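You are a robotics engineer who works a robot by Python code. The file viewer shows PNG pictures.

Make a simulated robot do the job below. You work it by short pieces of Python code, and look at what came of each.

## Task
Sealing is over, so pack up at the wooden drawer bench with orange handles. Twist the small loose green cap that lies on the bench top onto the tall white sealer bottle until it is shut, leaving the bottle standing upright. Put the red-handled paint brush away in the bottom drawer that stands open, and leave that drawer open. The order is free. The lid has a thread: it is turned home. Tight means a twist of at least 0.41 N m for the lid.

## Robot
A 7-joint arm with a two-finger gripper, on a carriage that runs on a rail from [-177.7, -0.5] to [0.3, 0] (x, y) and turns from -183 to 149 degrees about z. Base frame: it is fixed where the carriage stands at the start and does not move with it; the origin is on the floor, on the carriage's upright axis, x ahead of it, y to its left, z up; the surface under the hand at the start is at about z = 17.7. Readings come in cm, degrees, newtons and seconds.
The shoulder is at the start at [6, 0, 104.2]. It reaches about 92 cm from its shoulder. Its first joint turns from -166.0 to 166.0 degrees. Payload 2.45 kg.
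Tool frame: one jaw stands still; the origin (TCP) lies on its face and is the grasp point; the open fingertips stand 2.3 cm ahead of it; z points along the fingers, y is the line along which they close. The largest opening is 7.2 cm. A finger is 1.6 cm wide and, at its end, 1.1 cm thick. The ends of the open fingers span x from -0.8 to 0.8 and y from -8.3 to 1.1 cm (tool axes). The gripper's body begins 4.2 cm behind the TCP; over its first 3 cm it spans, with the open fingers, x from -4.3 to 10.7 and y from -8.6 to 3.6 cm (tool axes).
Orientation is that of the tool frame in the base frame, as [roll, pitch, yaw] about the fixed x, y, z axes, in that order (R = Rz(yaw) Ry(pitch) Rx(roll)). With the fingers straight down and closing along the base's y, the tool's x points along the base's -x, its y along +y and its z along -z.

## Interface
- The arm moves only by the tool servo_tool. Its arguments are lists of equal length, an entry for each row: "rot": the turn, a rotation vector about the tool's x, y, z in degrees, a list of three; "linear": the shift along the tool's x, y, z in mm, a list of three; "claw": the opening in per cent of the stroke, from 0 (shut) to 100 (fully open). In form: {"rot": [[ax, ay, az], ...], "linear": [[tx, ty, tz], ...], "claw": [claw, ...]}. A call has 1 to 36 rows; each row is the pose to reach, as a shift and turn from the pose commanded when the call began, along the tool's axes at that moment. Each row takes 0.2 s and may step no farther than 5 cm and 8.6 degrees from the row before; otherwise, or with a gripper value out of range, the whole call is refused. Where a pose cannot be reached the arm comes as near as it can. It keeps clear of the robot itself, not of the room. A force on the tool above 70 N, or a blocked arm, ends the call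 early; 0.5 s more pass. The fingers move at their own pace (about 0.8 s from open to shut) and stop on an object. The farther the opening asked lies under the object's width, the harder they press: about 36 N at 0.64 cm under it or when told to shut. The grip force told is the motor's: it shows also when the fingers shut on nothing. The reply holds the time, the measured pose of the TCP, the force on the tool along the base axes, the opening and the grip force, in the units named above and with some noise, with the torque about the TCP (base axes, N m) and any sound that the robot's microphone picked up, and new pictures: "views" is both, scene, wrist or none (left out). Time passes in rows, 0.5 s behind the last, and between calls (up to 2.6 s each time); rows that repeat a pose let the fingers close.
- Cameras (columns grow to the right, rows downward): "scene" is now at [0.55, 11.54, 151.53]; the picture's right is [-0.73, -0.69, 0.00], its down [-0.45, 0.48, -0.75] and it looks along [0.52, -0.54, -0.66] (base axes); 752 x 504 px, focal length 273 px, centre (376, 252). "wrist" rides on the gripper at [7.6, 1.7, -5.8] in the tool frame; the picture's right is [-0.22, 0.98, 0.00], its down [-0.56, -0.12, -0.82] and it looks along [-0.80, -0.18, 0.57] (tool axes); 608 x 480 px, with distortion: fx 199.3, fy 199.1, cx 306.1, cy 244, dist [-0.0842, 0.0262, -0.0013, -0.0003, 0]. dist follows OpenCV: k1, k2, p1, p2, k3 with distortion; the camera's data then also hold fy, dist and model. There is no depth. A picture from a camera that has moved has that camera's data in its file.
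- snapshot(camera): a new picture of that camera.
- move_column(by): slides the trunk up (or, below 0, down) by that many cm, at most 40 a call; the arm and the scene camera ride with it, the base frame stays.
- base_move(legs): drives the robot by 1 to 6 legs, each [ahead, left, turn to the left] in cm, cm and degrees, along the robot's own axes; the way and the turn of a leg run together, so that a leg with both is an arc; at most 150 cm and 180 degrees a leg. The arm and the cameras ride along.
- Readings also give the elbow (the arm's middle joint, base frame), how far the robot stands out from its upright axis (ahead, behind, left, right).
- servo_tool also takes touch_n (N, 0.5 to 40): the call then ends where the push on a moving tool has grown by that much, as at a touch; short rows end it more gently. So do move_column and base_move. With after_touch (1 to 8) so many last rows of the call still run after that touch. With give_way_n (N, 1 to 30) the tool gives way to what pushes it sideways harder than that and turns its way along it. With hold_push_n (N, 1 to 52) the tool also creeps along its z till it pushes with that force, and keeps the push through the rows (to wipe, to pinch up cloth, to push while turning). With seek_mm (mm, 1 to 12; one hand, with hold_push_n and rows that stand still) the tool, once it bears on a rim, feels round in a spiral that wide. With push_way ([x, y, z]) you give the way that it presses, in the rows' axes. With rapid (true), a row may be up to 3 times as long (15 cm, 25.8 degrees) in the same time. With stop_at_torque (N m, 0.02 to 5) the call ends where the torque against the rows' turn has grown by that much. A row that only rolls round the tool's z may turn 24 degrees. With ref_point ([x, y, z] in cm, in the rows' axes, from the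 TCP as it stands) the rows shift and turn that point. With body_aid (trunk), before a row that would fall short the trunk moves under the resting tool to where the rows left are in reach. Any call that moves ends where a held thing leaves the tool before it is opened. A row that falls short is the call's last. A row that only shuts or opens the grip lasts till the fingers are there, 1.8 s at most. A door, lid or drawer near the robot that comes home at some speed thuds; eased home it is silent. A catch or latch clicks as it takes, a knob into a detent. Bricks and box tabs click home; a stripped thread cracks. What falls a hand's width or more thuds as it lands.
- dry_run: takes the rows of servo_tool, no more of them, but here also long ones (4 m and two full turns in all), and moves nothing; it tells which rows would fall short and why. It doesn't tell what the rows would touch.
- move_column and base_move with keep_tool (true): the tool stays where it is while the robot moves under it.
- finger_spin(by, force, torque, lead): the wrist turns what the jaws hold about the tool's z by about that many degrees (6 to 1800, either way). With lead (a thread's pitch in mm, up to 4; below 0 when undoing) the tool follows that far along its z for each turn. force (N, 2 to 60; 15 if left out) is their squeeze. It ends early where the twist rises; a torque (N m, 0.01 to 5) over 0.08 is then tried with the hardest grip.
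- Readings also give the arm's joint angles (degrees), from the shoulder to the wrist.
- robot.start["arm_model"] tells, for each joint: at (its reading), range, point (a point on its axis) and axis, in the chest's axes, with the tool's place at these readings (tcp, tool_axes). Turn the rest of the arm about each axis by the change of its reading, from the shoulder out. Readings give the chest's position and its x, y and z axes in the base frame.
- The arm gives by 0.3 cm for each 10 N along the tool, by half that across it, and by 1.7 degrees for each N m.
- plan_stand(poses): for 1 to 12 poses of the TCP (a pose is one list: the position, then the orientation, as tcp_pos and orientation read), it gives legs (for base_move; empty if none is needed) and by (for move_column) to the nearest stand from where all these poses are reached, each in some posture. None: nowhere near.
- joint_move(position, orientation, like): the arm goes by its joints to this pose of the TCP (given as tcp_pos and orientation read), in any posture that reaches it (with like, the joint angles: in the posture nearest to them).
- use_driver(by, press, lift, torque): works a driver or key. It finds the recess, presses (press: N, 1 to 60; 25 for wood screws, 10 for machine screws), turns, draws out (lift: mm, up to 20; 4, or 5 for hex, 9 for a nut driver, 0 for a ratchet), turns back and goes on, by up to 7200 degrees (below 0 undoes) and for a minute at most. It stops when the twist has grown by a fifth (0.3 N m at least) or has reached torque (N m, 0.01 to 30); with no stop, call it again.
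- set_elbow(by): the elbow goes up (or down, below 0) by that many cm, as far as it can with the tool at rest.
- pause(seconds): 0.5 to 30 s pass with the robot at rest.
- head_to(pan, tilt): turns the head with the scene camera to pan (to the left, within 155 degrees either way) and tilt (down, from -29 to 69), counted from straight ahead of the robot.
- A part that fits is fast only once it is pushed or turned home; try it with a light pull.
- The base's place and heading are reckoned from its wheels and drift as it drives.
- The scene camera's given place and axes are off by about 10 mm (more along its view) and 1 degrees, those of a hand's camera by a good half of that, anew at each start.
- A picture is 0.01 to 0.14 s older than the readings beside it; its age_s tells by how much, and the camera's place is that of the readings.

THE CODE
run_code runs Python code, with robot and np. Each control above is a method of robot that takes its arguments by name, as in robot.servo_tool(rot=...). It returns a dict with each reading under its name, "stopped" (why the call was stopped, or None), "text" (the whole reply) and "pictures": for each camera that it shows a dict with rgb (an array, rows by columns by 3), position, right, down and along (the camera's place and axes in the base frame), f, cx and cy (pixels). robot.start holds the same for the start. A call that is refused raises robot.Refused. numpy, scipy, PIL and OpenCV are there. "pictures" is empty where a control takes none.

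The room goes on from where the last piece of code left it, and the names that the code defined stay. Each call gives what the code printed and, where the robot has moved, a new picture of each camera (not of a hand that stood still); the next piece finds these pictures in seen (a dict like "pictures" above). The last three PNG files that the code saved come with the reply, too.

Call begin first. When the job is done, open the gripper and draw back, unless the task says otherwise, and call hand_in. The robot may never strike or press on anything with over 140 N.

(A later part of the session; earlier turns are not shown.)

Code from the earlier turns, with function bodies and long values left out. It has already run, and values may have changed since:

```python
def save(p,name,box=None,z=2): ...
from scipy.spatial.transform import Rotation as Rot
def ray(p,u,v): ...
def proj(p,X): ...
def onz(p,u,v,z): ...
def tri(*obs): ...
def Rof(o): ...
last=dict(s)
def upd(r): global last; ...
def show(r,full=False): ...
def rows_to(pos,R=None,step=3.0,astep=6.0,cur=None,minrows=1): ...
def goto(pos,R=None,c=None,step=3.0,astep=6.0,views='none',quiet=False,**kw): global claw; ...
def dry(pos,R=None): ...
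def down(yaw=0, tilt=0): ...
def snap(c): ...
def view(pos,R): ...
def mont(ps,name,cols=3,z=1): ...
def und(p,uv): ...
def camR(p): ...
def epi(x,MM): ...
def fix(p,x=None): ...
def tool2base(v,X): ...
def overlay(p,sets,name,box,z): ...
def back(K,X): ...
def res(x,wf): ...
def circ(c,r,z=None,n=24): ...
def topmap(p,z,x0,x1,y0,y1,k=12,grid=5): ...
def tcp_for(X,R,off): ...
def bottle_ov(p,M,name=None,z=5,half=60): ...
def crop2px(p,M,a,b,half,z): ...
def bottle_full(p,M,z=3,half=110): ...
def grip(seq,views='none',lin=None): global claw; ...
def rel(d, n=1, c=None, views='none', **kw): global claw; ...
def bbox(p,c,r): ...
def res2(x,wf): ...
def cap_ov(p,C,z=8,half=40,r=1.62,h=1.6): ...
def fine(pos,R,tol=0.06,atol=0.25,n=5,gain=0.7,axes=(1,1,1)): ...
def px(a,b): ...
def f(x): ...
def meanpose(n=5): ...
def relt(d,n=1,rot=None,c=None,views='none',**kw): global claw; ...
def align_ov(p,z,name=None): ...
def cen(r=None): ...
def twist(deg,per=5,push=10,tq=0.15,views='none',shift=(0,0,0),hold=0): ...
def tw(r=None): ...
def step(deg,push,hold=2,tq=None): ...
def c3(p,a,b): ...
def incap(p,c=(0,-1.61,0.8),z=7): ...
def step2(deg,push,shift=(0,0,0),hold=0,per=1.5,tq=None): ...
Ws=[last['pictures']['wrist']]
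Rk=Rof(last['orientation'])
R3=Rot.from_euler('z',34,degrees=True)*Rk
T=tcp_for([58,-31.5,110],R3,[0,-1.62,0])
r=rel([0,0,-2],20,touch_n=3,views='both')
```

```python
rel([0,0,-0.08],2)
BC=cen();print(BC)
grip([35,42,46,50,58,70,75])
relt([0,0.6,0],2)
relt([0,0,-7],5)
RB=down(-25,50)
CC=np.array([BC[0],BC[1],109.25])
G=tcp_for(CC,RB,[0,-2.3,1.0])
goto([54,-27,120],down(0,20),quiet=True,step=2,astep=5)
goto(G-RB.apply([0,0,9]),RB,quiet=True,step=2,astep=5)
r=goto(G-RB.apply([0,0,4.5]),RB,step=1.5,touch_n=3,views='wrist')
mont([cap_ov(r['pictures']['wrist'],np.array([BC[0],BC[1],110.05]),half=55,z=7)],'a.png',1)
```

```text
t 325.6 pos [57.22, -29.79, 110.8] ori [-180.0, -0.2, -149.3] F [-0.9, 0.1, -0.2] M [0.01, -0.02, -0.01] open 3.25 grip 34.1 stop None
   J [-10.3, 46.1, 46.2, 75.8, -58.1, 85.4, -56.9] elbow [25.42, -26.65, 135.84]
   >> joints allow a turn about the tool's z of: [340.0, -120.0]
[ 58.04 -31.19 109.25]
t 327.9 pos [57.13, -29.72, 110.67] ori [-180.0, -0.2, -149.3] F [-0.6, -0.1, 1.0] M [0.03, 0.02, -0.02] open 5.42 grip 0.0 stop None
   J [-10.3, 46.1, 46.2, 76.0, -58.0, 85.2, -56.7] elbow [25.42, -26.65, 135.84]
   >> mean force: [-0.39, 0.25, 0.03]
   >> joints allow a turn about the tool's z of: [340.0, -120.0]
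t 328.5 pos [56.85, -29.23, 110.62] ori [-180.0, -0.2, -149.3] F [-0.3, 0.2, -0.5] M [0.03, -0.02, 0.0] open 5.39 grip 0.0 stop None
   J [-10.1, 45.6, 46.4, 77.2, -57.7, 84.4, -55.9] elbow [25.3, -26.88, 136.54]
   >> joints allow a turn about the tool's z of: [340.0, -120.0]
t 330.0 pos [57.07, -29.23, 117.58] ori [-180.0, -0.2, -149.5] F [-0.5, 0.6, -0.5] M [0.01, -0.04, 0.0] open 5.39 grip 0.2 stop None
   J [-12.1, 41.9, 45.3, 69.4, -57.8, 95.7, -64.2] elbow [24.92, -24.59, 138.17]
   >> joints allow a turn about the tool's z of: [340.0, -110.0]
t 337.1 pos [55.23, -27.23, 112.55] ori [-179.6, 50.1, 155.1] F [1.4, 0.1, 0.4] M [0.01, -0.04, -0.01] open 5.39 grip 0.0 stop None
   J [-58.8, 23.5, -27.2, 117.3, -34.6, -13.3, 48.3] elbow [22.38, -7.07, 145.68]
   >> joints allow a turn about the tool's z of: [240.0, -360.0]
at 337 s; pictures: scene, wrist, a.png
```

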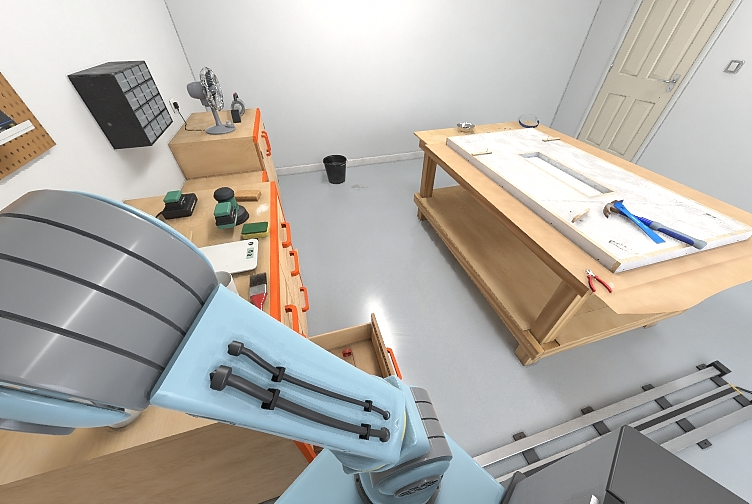

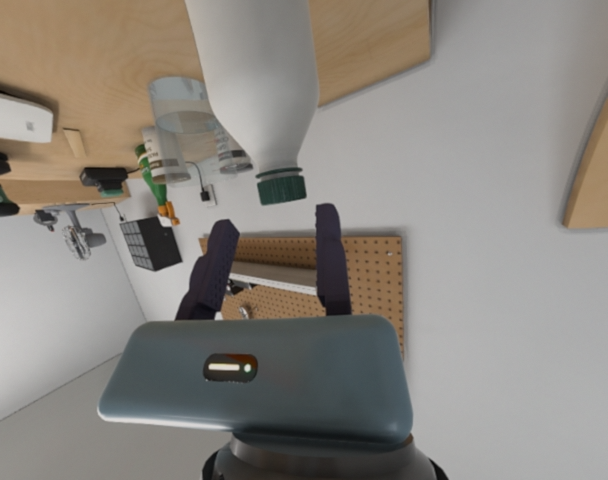

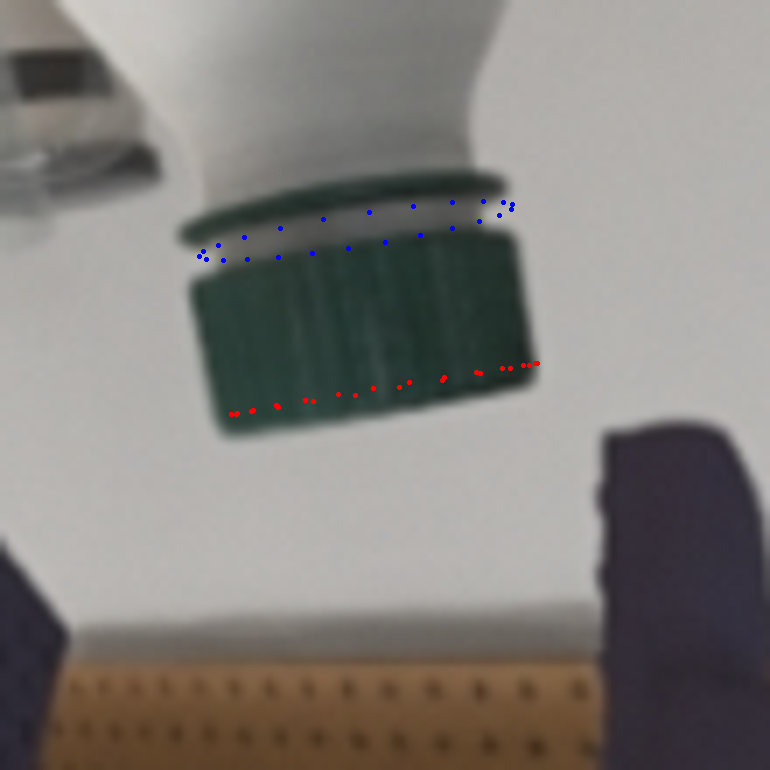

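```python
CC[2]=109.4
r=goto(tcp_for(CC,RB,[0,-2.3,1.0]),RB,step=0.8,touch_n=3,views='wrist')
a=cap_ov(r['pictures']['wrist'],np.array([BC[0],BC[1],110.25]),half=60,z=7)
e=Rof(last['orientation']).inv().apply(CC-np.array(last['tcp_pos']));print(e)
if not r['stopped']:
    relt([0,e[1]+1.72,0],3,c=62)
    r=grip([55,50,46,42,35,20,0,0,0],views='wrist')
    b=cap_ov(r['pictures']['wrist'],np.array([BC[0],BC[1],110.25]),half=60,z=7)
    Gp=np.array(last['tcp_pos']);Gr=Rof(last['orientation'])
    rel([0,0,2],4)
    r=upd(robot.pause(seconds=1));show(r)
    mont([a,b],'a.png',2)
```

```text
t 339.2 pos [58.34, -28.81, 110.12] ori [-179.7, 50.1, 155.6] F [0.1, -0.1, -0.6] M [0.02, -0.01, -0.01] open 5.39 grip 0.1 stop None
   J [-54.7, 29.4, -23.7, 111.9, -35.1, -14.6, 49.7] elbow [25.92, -8.34, 143.25]
   >> joints allow a turn about the tool's z of: [240.0, -360.0]
[ 0.1  -2.28  1.02]
t 340.1 pos [58.01, -29.19, 110.13] ori [-179.7, 50.2, 155.6] F [-0.2, 0.2, -0.7] M [0.0, 0.01, 0.02] open 4.39 grip 0.1 stop None
   J [-53.7, 29.3, -23.3, 112.0, -35.6, -14.9, 49.8] elbow [25.72, -8.95, 143.57]
   >> joints allow a turn about the tool's z of: [240.0, -360.0]
t 342.7 pos [57.96, -29.21, 110.14] ori [-179.6, 50.2, 155.6] F [0.0, -0.8, 1.9] M [-0.06, 0.0, 0.03] open 3.25 grip 33.8 stop None
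   J [-53.8, 29.3, -23.4, 112.1, -35.3, -15.0, 49.7] elbow [25.72, -8.95, 143.57]
   >> mean force: [-0.15, -0.61, 0.99]
   >> joints allow a turn about the tool's z of: [240.0, -360.0]
t 343.8 pos [58.01, -29.27, 112.06] ori [180.0, 50.0, 155.2] F [-0.3, 0.2, -3.6] M [0.06, 0.01, -0.04] open 3.25 grip 34.4 stop None
   J [-50.1, 26.7, -18.5, 110.8, -40.0, -10.5, 50.5] elbow [23.97, -9.98, 144.43]
   >> joints allow a turn about the tool's z of: [240.0, -360.0]
t 344.8 pos [58.03, -29.25, 112.05] ori [180.0, 50.0, 155.2] F [-0.7, -0.4, -3.7] M [0.11, -0.04, 0.0] open 3.25 grip 34.2 stop None
   J [-50.1, 26.8, -18.5, 110.8, -40.0, -10.6, 50.5] elbow [23.97, -9.98, 144.43]
   >> mean force: [0.11, -0.06, -3.67]
at 345 s; pictures: scene, wrist, a.png
```

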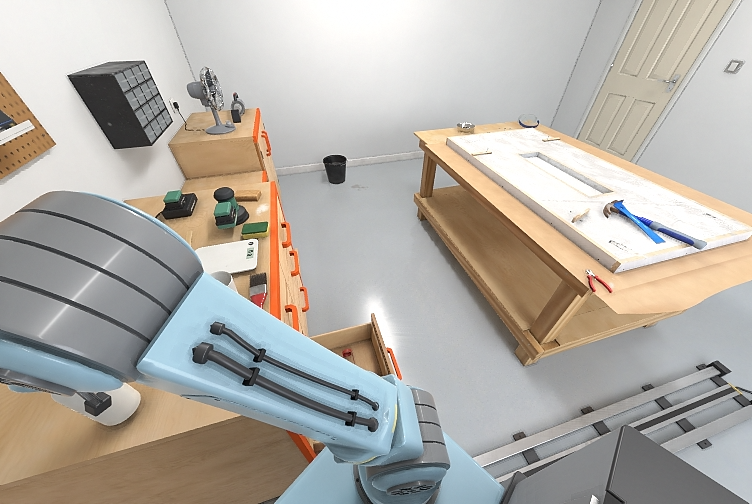

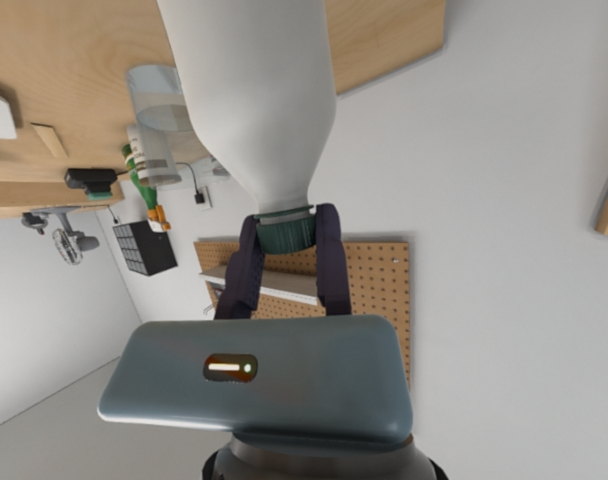

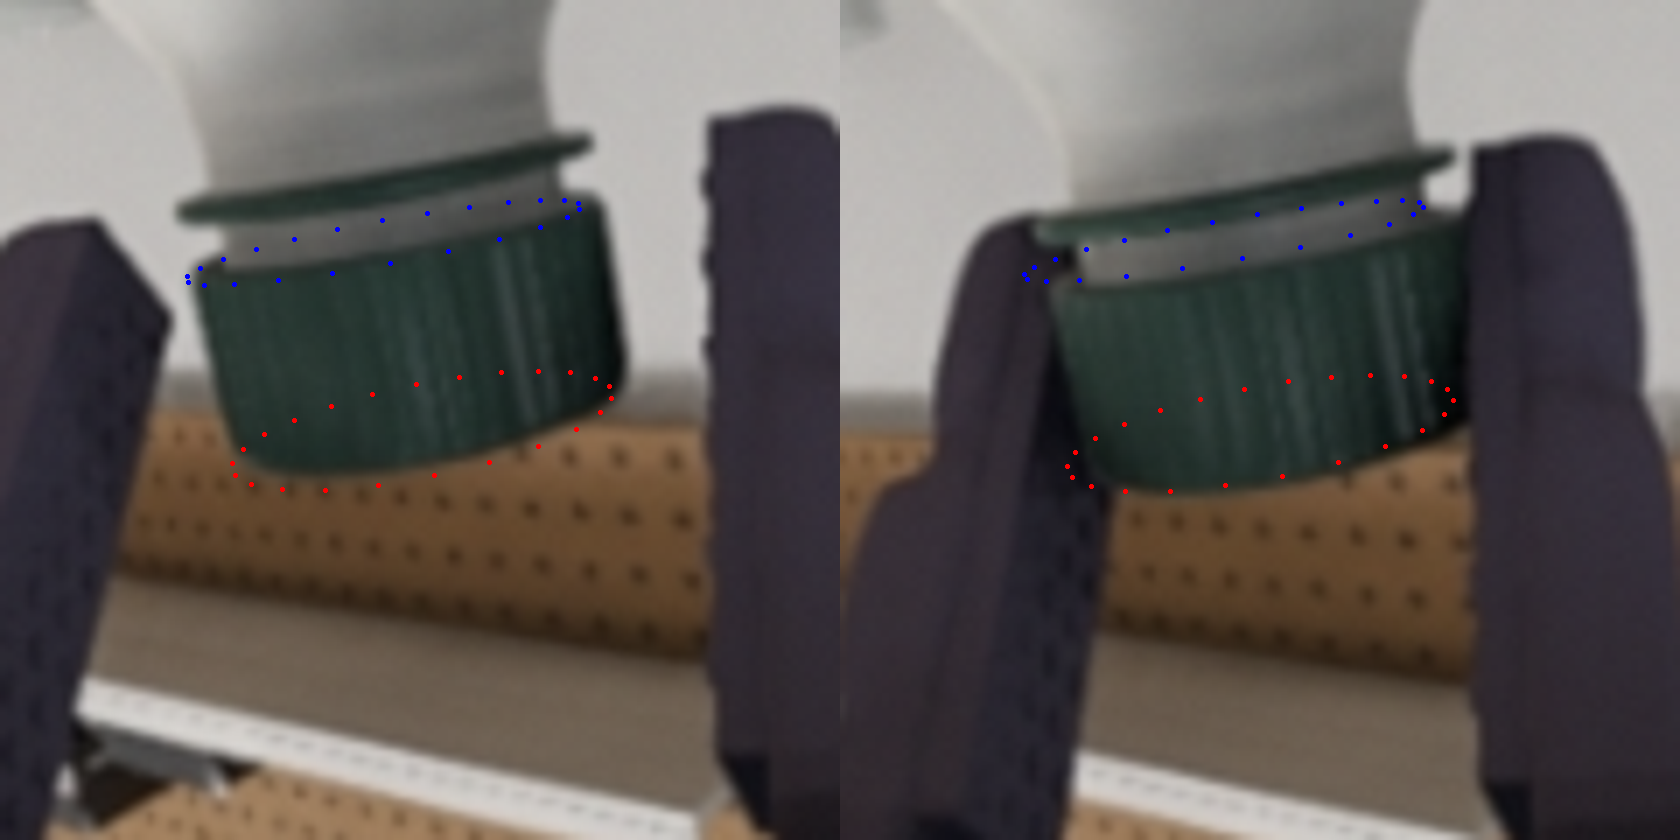

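```python
R2=Rot.from_euler('z',8,degrees=True)*Gr
T=tcp_for([80,-28.7,109.4],R2,[0,-1.62,1.0]);T[2]=Gp[2]
dry(T+[0,0,2.2],R2)
r=goto(T+[0,0,2.2],R2,step=0.7)
r=goto(T+[0,0,0.8],R2,step=0.35,touch_n=3)
if not r['stopped']: r=rel([0,0,-1.5],15,touch_n=3,views='wrist')
r=upd(robot.pause(seconds=1));show(r)
```

```text
every row is in reach
t 351.6 pos [79.86, -26.94, 112.44] ori [-179.7, 50.2, 163.5] F [-0.1, 0.1, -3.1] M [0.06, 0.03, 0.01] open 3.25 grip 33.4 stop None
   J [-32.4, 53.6, 25.7, 59.5, -54.7, 27.7, 25.3] elbow [34.49, -19.28, 131.12]
   >> joints allow a turn about the tool's z of: [220.0, -200.0]
t 353.0 pos [79.66, -26.85, 110.88] ori [-179.5, 50.3, 163.7] F [0.8, 0.3, -3.3] M [0.07, 0.02, -0.01] open 3.25 grip 34.3 stop None
   J [-33.0, 53.8, 23.9, 61.2, -55.0, 25.0, 28.1] elbow [34.93, -19.36, 130.96]
   >> joints allow a turn about the tool's z of: [220.0, -200.0]
t 355.6 pos [79.63, -26.91, 110.14] ori [-179.5, 50.3, 163.7] F [0.4, 0.4, -2.8] M [0.07, 0.0, -0.02] open 3.25 grip 33.7 stop stopped in row 11: the force on the tool changed by as much as was asked; the commanded pose now lies on the row's line, as far along as the tool got
   J [-33.3, 54.1, 23.0, 61.7, -55.2, 23.9, 29.4] elbow [35.25, -18.88, 130.74]
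   >> joints allow a turn about the tool's z of: [220.0, -210.0]
   >> stopped in row 11: the force on the tool changed by as much as was asked; the commanded pose now lies on the row's line, as far along as the tool got
t 356.6 pos [79.63, -26.91, 110.14] ori [-179.5, 50.3, 163.7] F [-0.4, 0.1, -3.2] M [0.08, 0.0, -0.03] open 3.25 grip 33.6 stop None
   J [-33.3, 54.1, 23.1, 61.7, -55.1, 23.9, 29.4] elbow [34.75, -19.36, 130.49]
   >> mean force: [-0.22, -0.1, -2.74]
at 357 s; pictures: scene, wrist
```

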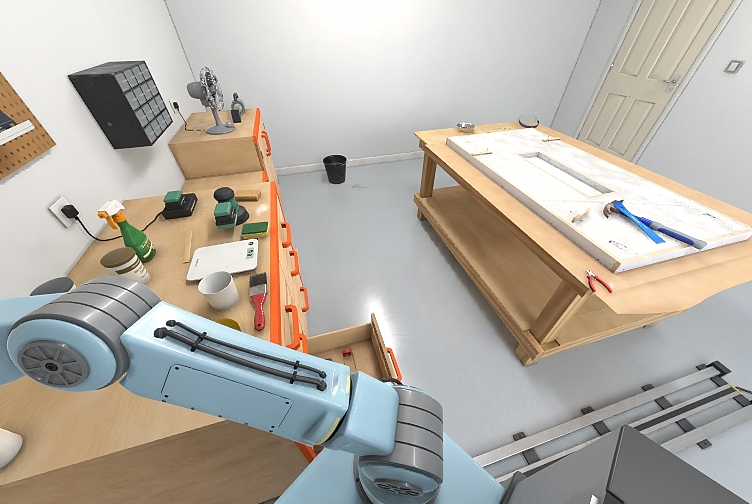

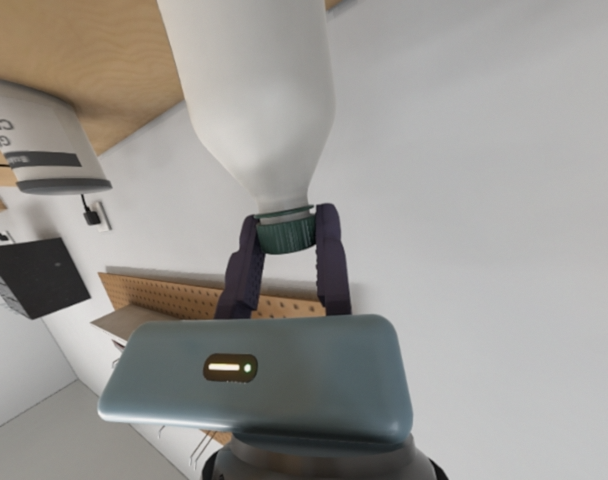

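```python
rel([0,0,-0.1],2)
r=upd(robot.pause(seconds=0.8));show(r)
grip([35,42,46,50,58,70,75])
relt([0,0.6,0],2)
relt([0,0,-8],6)
pa=view([66,-26,120],down(-15,25))
goto([45,-38,120],down(0,0),quiet=True)
pb=view([32,-52,108],down(0,-15))
pc=view([30,-50,106],down(-70,-10))
mont([pa,pb,pc],'a.png',2,1.5)
```

```text
t 357.3 pos [79.5, -26.77, 110.18] ori [-179.5, 50.6, 163.7] F [0.7, 0.3, 1.9] M [0.05, -0.05, 0.01] open 3.25 grip 34.5 stop None
   J [-33.4, 53.9, 22.7, 62.1, -55.2, 23.3, 30.0] elbow [34.72, -19.1, 130.59]
   >> joints allow a turn about the tool's z of: [220.0, -210.0]
t 358.1 pos [79.49, -26.77, 110.18] ori [-179.5, 50.6, 163.8] F [0.7, 1.0, 2.3] M [0.02, -0.06, 0.03] open 3.25 grip 34.1 stop None
   J [-33.4, 53.9, 22.7, 62.1, -55.3, 23.3, 30.0] elbow [34.72, -19.1, 130.59]
   >> mean force: [0.4, -0.35, 2.68]
t 361.1 pos [79.51, -26.74, 110.23] ori [-179.7, 50.5, 163.5] F [0.0, 0.4, 0.4] M [-0.04, 0.0, 0.02] open 5.39 grip 0.0 stop None
   J [-33.3, 53.9, 22.8, 62.1, -55.1, 23.3, 29.8] elbow [34.92, -19.2, 131.15]
   >> mean force: [0.08, -0.14, -0.69]
   >> joints allow a turn about the tool's z of: [220.0, -210.0]
t 361.8 pos [79.75, -26.33, 110.14] ori [-179.7, 50.0, 163.5] F [-0.3, -1.3, 0.2] M [0.0, 0.01, -0.04] open 5.39 grip 0.0 stop None
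   J [-33.7, 54.2, 23.0, 61.5, -55.0, 24.3, 29.4] elbow [35.21, -18.91, 130.36]
   >> joints allow a turn about the tool's z of: [220.0, -210.0]
t 363.5 pos [73.87, -24.54, 115.23] ori [-179.6, 50.0, 163.5] F [-0.2, -0.3, -0.3] M [-0.05, 0.01, 0.01] open 5.39 grip 0.0 stop None
   J [-32.8, 41.4, 20.4, 77.3, -54.1, 20.1, 35.8] elbow [30.2, -17.07, 137.66]
   >> joints allow a turn about the tool's z of: [230.0, -220.0]
26 [66.05, -25.93, 119.95] [-179.9, 25.2, 165.2] [-21.4, 38.6, 35.9, 70.0, -45.0, 62.7, -3.1]
27 [31.81, -52.2, 108.16] [-179.6, -15.0, 179.9] [12.1, 40.6, 28.2, 83.5, -55.9, 86.7, -60.3]
28 [29.97, -50.08, 106.0] [-179.8, -10.1, 110.0] [14.1, 38.0, 21.4, 90.2, -32.9, 75.8, -0.3]
at 373 s; pictures: scene, wrist, a.png
```

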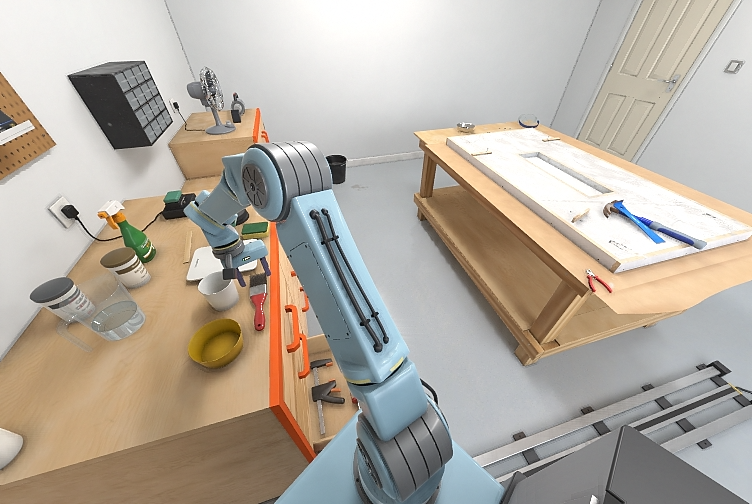

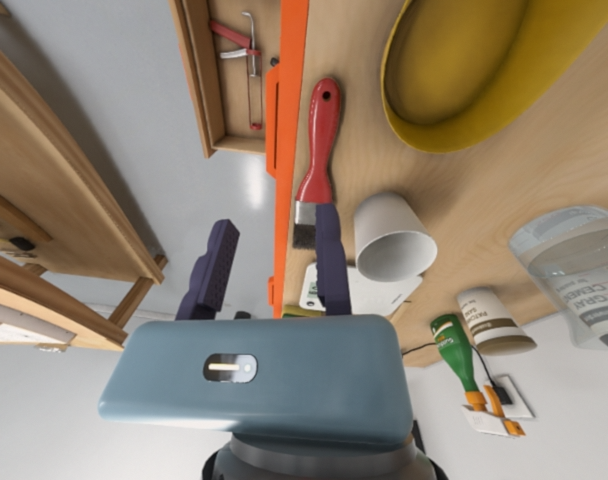

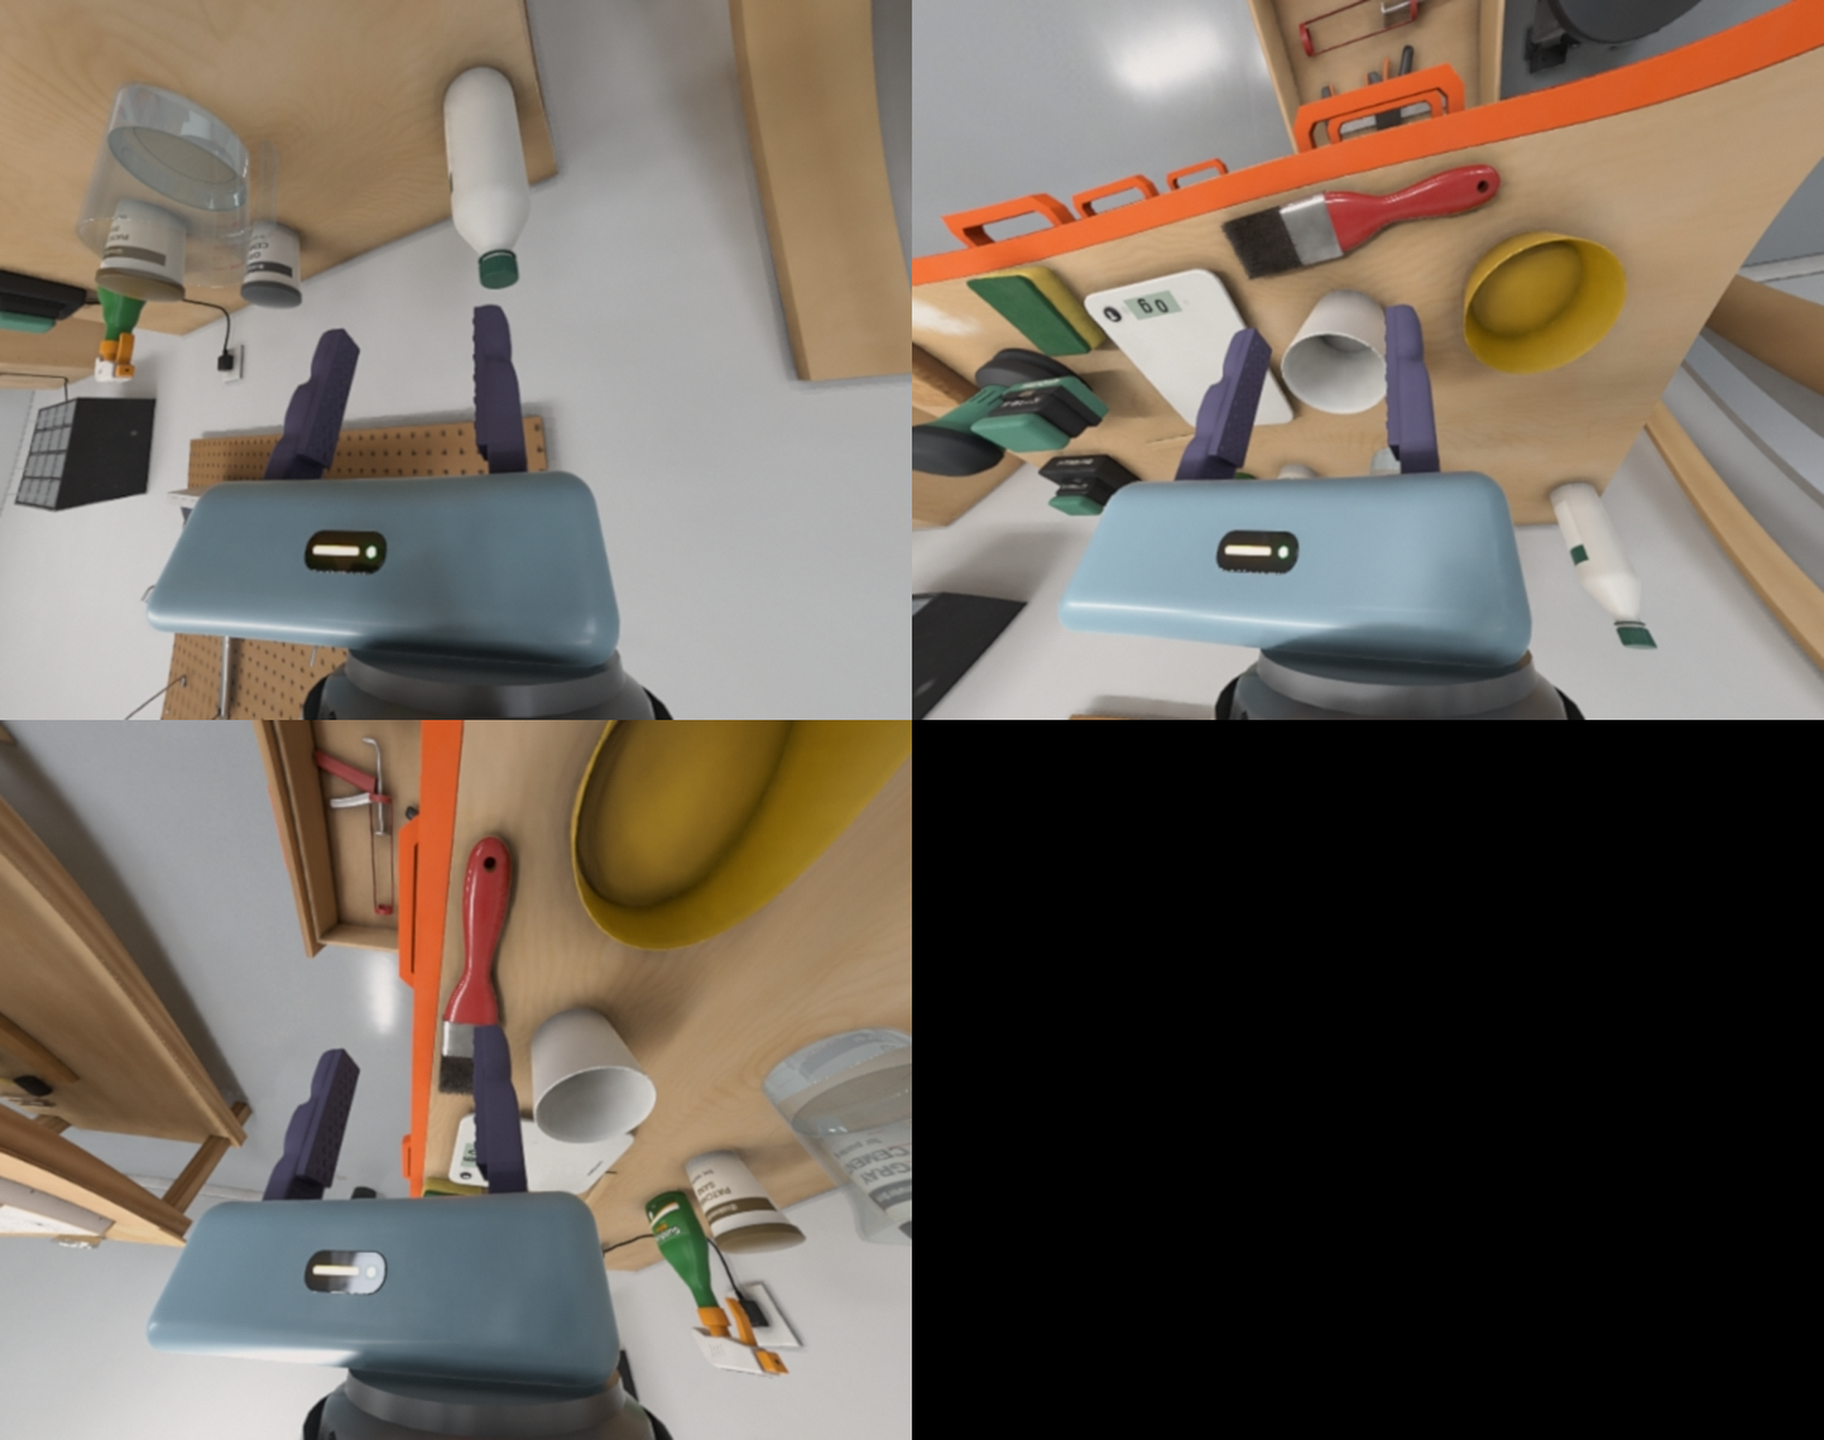

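```python
fb,fc=fix(pb),fix(pc)
print('hole',tri((fb,(1483-912)/1.5-.3,186/1.5-.3),(fc,326.2,95.5)))
print('ferrule corner',tri((fb,(1323-912)/1.5-.3,192/1.5-.3),(fc,295.5,201)))
mont([topmap(p,91.0,22,50,-72,-38,24,grid=2) for p in (fb,fc)],'a.png',2)
mont([topmap(p,99,22,50,-72,-38,24,grid=2) for p in (fb,fc)],'b.png',2)
```

```text
hole (array([ 29.84, -45.25,  92.23]), array([0.08, 0.08]))
ferrule corner (array([ 28.12, -56.51,  92.44]), array([0.19, 0.19]))
at 373 s; pictures: a.png, b.png
```

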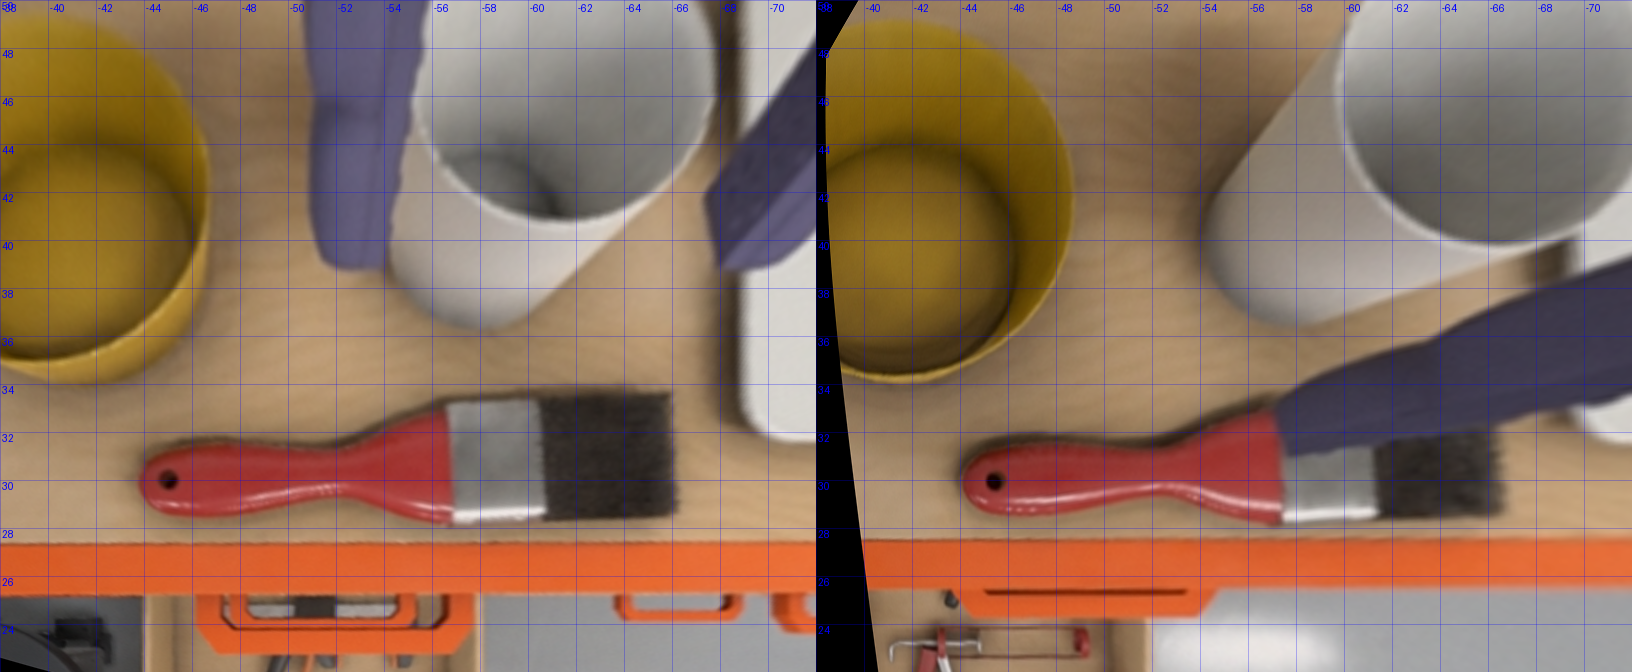

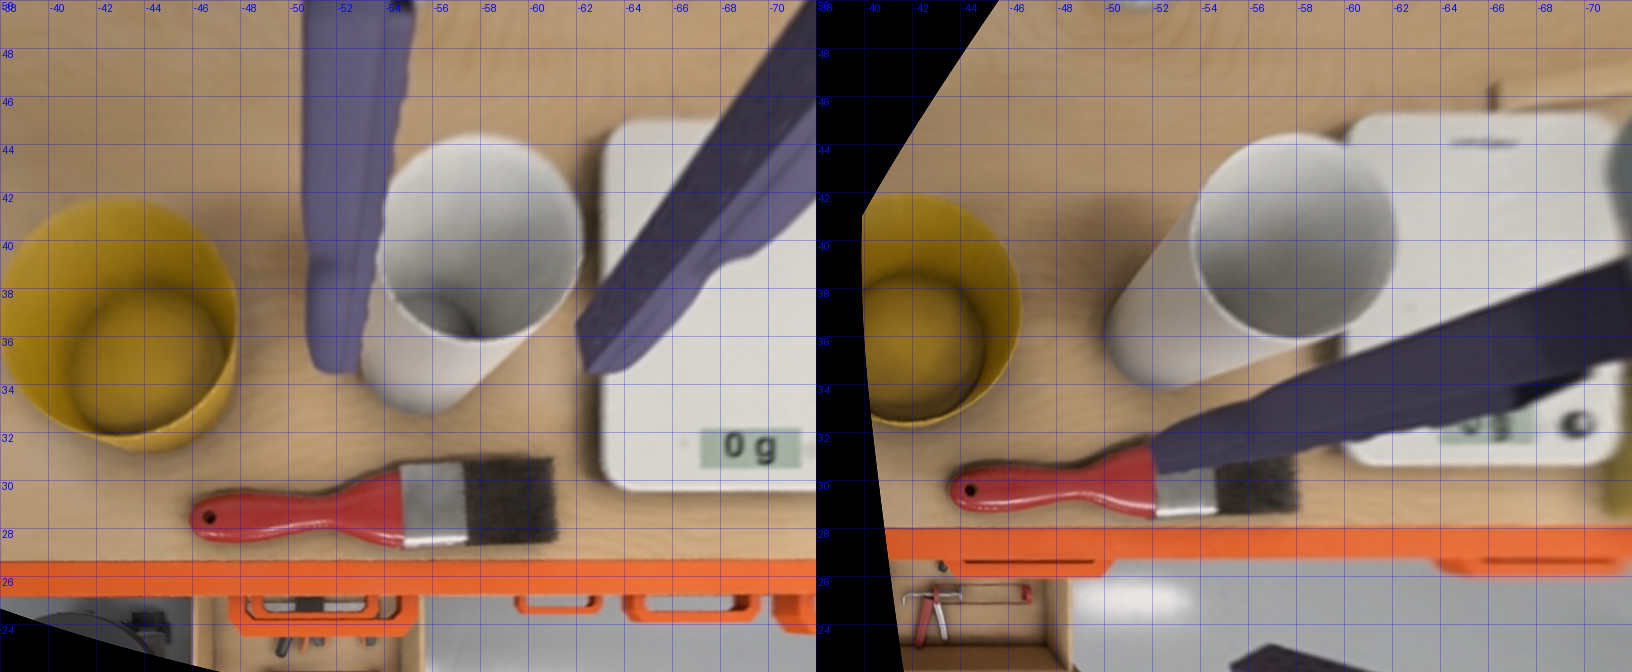

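```python
RP=down(-87)
WA=np.array([30.25,-51.3,91])
T=tcp_for(WA,RP,[0,-1.5,0])
goto([T[0],T[1],105],RP,c=55,quiet=True)
r=goto([T[0],T[1],97],RP,step=0.6,touch_n=3)
fine([T[0],T[1],97],RP,tol=0.12,atol=0.4,n=2)
p=snap('wrist')
mont([topmap(fix(p),91.6,24,42,-64,-42,32,grid=2)],'a.png',1)
```

```text
t 378.3 pos [31.93, -51.28, 97.01] ori [-179.9, -0.3, 93.0] F [0.0, -0.6, 0.8] M [-0.01, 0.01, -0.01] open 3.93 grip 0.1 stop None
   J [8.9, 43.4, 15.4, 96.5, -28.7, 49.5, 28.9] elbow [15.47, -33.2, 136.86]
   >> joints allow a turn about the tool's z of: [270.0, -220.0]
t 379.0 pos [31.77, -51.29, 96.98] ori [-179.8, 0.3, 92.9] F [0.0, -0.1, -0.1] M [0.0, 0.0, 0.01] open 3.93 grip 0.0 stop None
   J [8.7, 43.2, 15.1, 97.0, -28.8, 48.7, 29.4] elbow [15.33, -33.0, 136.45]
   >> joints allow a turn about the tool's z of: [270.0, -220.0]
at 379 s; pictures: scene, wrist, a.png
```

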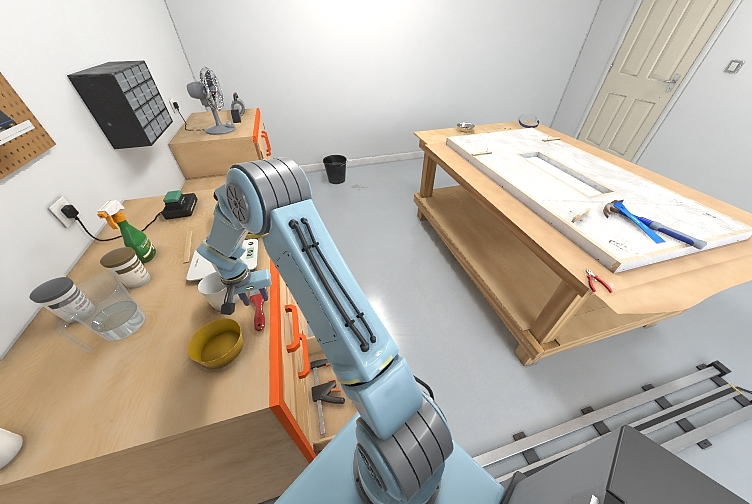

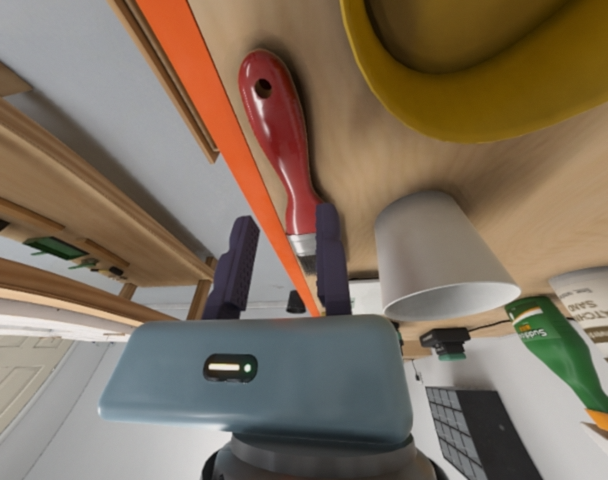

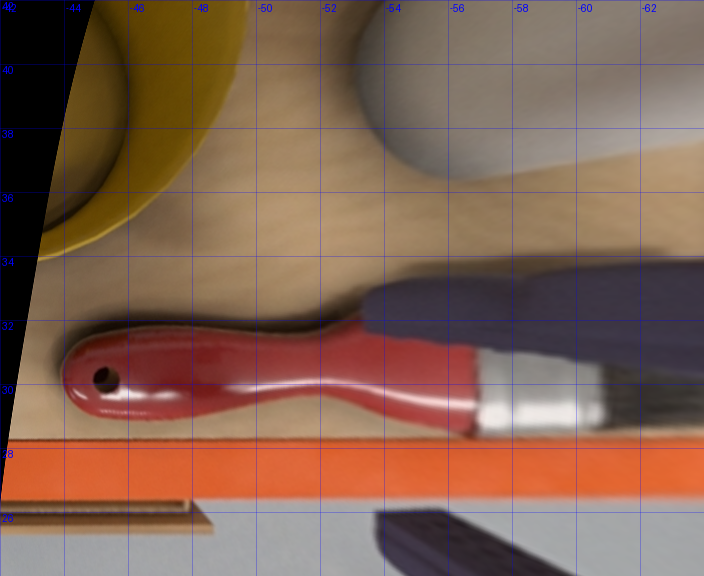

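```python
r=rel([0.2,0,-3.7],10,touch_n=2.5)
if not r['stopped']: r=rel([0,0,-1.4],14,touch_n=2.5,views='both')
```

```text
t 381.4 pos [31.97, -51.22, 93.2] ori [-179.8, 0.2, 92.9] F [-0.1, 0.0, 0.6] M [0.0, 0.0, -0.01] open 3.93 grip 0.1 stop None
   J [7.7, 46.9, 13.8, 97.2, -28.5, 44.1, 31.7] elbow [16.44, -34.44, 134.86]
   >> joints allow a turn about the tool's z of: [260.0, -230.0]
t 384.4 pos [31.95, -51.24, 92.41] ori [-179.8, 0.2, 92.9] F [0.2, 0.1, 0.0] M [-0.03, 0.01, 0.01] open 3.93 grip 0.1 stop stopped in row 13: the force on the tool changed by as much as was asked; the commanded pose now lies on the row's line, as far along as the tool got
   J [7.5, 47.7, 13.5, 97.4, -28.4, 42.8, 32.2] elbow [16.52, -34.53, 134.2]
   >> joints allow a turn about the tool's z of: [260.0, -230.0]
   >> stopped in row 13: the force on the tool changed by as much as was asked; the commanded pose now lies on the row's line, as far along as the tool got
at 384 s; pictures: scene, wrist
```

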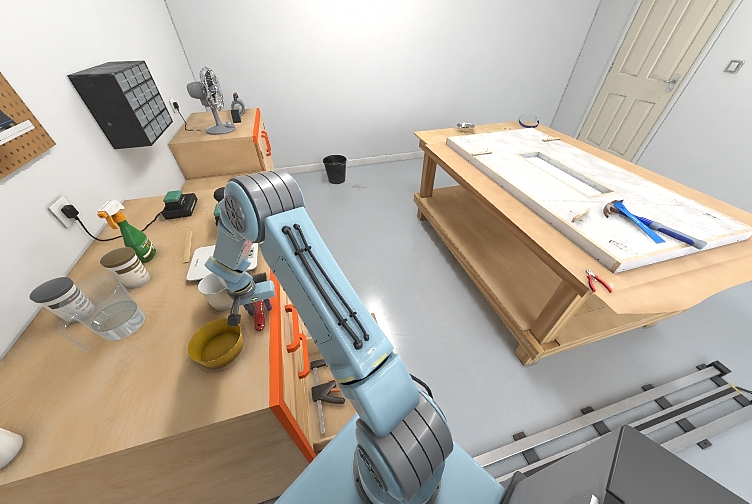

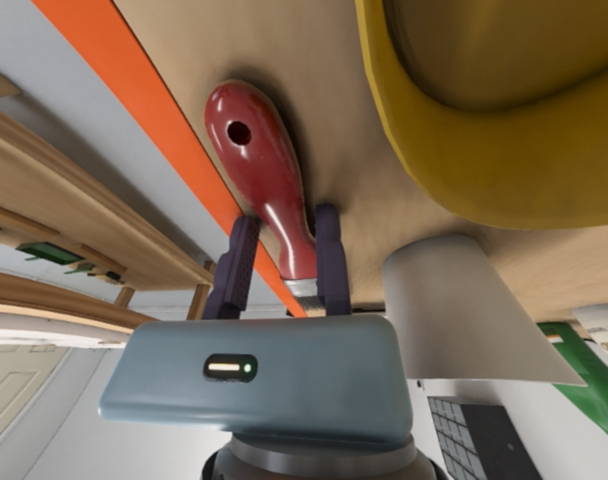

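```python
rel([-0.35,0,0.15],2,c=46)
r=grip([40,34,28,22,12,0,0,0])
BG=dict(r)
r=rel([0,0,2.5],5)
r=upd(robot.pause(seconds=1.5));show(r)
```

```text
t 385.0 pos [31.63, -51.23, 92.39] ori [-179.8, 0.2, 92.9] F [-0.1, 0.3, 0.0] M [0.03, 0.03, -0.05] open 3.32 grip 0.1 stop None
   J [7.8, 47.5, 13.5, 97.6, -28.4, 42.8, 32.0] elbow [16.48, -34.63, 134.44]
   >> joints allow a turn about the tool's z of: [260.0, -230.0]
t 387.1 pos [31.63, -51.23, 92.39] ori [-179.8, 0.2, 92.9] F [0.7, 0.2, -0.5] M [0.0, 0.01, 0.01] open 2.31 grip 34.6 stop None
   J [7.8, 47.5, 13.5, 97.7, -28.4, 42.8, 32.0] elbow [16.48, -34.63, 134.44]
   >> mean force: [-0.04, -0.01, 0.01]
   >> joints allow a turn about the tool's z of: [260.0, -230.0]
t 388.6 pos [31.58, -51.11, 94.9] ori [-179.9, 0.2, 92.9] F [-0.7, -0.9, -0.7] M [0.03, -0.03, -0.02] open 2.31 grip 34.6 stop None
   J [8.2, 45.0, 14.1, 97.6, -28.1, 45.9, 30.2] elbow [15.93, -33.37, 135.71]
   >> joints allow a turn about the tool's z of: [270.0, -220.0]
t 390.1 pos [31.58, -51.12, 94.89] ori [-179.9, 0.2, 92.9] F [0.8, -0.3, -1.5] M [0.03, -0.04, 0.01] open 2.31 grip 34.6 stop None
   J [8.2, 45.0, 14.1, 97.6, -28.2, 45.9, 30.2] elbow [15.93, -33.37, 135.71]
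   >> mean force: [-0.16, -0.04, -0.79]
at 390 s; pictures: scene, wrist
```

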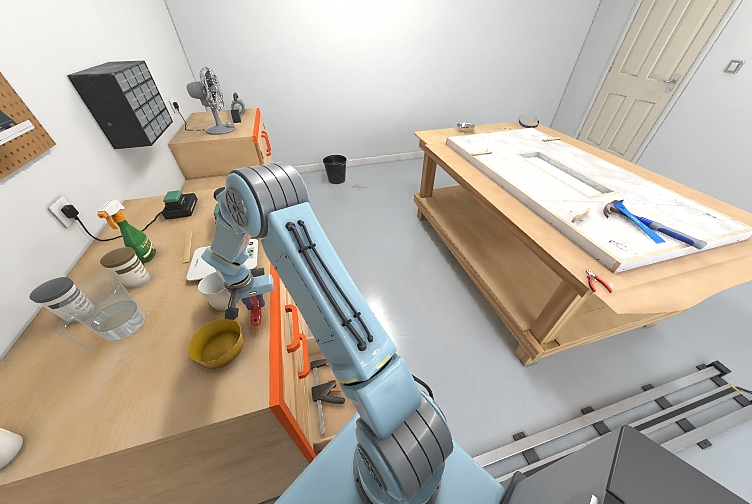

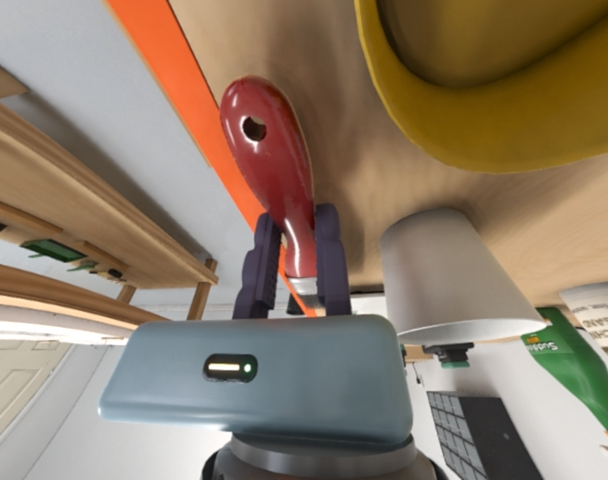

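```python
rel([-1,0,12],8)
goto([0,-58,108],RP,step=2,quiet=True)
goto([-1,-60,106],down(0),astep=6,quiet=True)
dry([-2,-60,104],down(88))
r=goto([-2,-60,104],down(70),astep=5,views='both')
```

```text
t 392.0 pos [30.74, -51.12, 106.99] ori [-179.9, 0.2, 92.9] F [0.5, 0.1, -0.6] M [0.0, 0.0, 0.0] open 2.31 grip 34.7 stop None
   J [10.2, 33.9, 15.8, 93.9, -28.2, 62.8, 20.4] elbow [12.9, -28.75, 141.22]
   >> joints allow a turn about the tool's z of: [270.0, -210.0]
every row is in reach
t 402.4 pos [-2.13, -59.89, 104.07] ori [180.0, -0.1, -110.3] F [-0.1, 0.1, -0.3] M [-0.01, 0.03, 0.01] open 2.31 grip 34.8 stop None
   J [63.8, 44.7, 44.9, 92.5, -54.5, 68.1, -155.3] elbow [-11.32, -32.19, 136.8]
   >> joints allow a turn about the tool's z of: [360.0, -20.0]
at 402 s; pictures: scene, wrist
```

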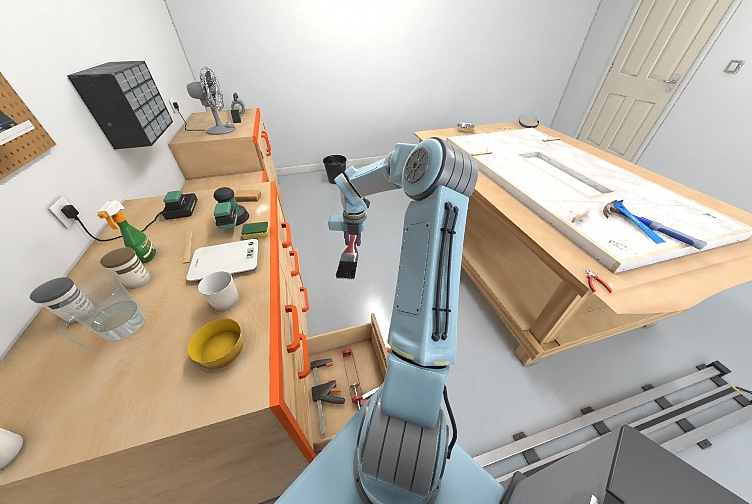

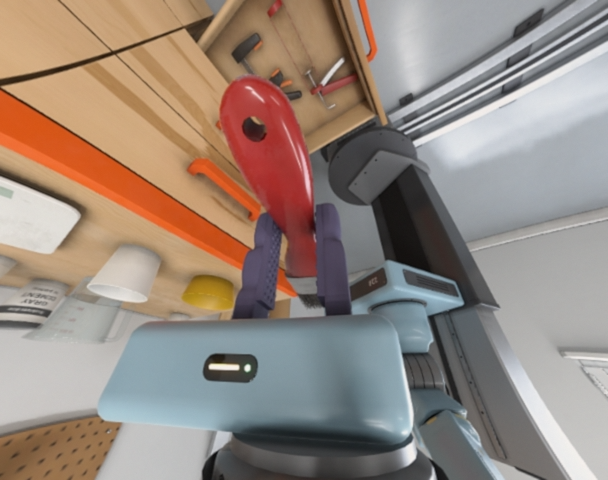

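```python
upd(robot.move_column(by=-27));r=upd(robot.move_column(by=-24));show(r);print(r['chest position'])
RD=down(88)
dry([-2.6,-62.5,45],RD)
r=goto([-2.6,-62.5,45],RD,step=1.2,astep=3,views='both')
dry([-2.6,-62.5,20],RD)
p=r['pictures']['wrist']
mont([topmap(fix(p),17.7,-20,20,-80,-30,18,grid=2)],'a.png',1)
save(r['pictures']['scene'],'b.png',(270,150,450,410),4)
```

```text
t 409.8 pos [-2.06, -59.99, 53.11] ori [-180.0, 0.0, -110.4] F [-0.1, 0.5, -1.3] M [-0.03, 0.0, 0.03] open 2.31 grip 34.9 stop None
   J [64.2, 45.1, 45.7, 92.3, -55.4, 68.6, -154.9] elbow [-11.41, -32.22, 85.66]
[-0.02, -0.05, 58.84]
every row is in reach
t 411.8 pos [-2.6, -62.3, 44.88] ori [-179.8, -0.4, -91.8] F [0.1, 0.2, -0.9] M [-0.01, 0.05, 0.01] open 2.31 grip 34.7 stop None
   J [62.2, 55.0, 43.7, 89.4, -61.3, 63.0, -168.3] elbow [-12.91, -36.58, 79.83]
   >> joints allow a turn about the tool's z of: [360.0, 0.0]
every row is in reach
at 412 s; pictures: scene, wrist, a.png, b.png
```

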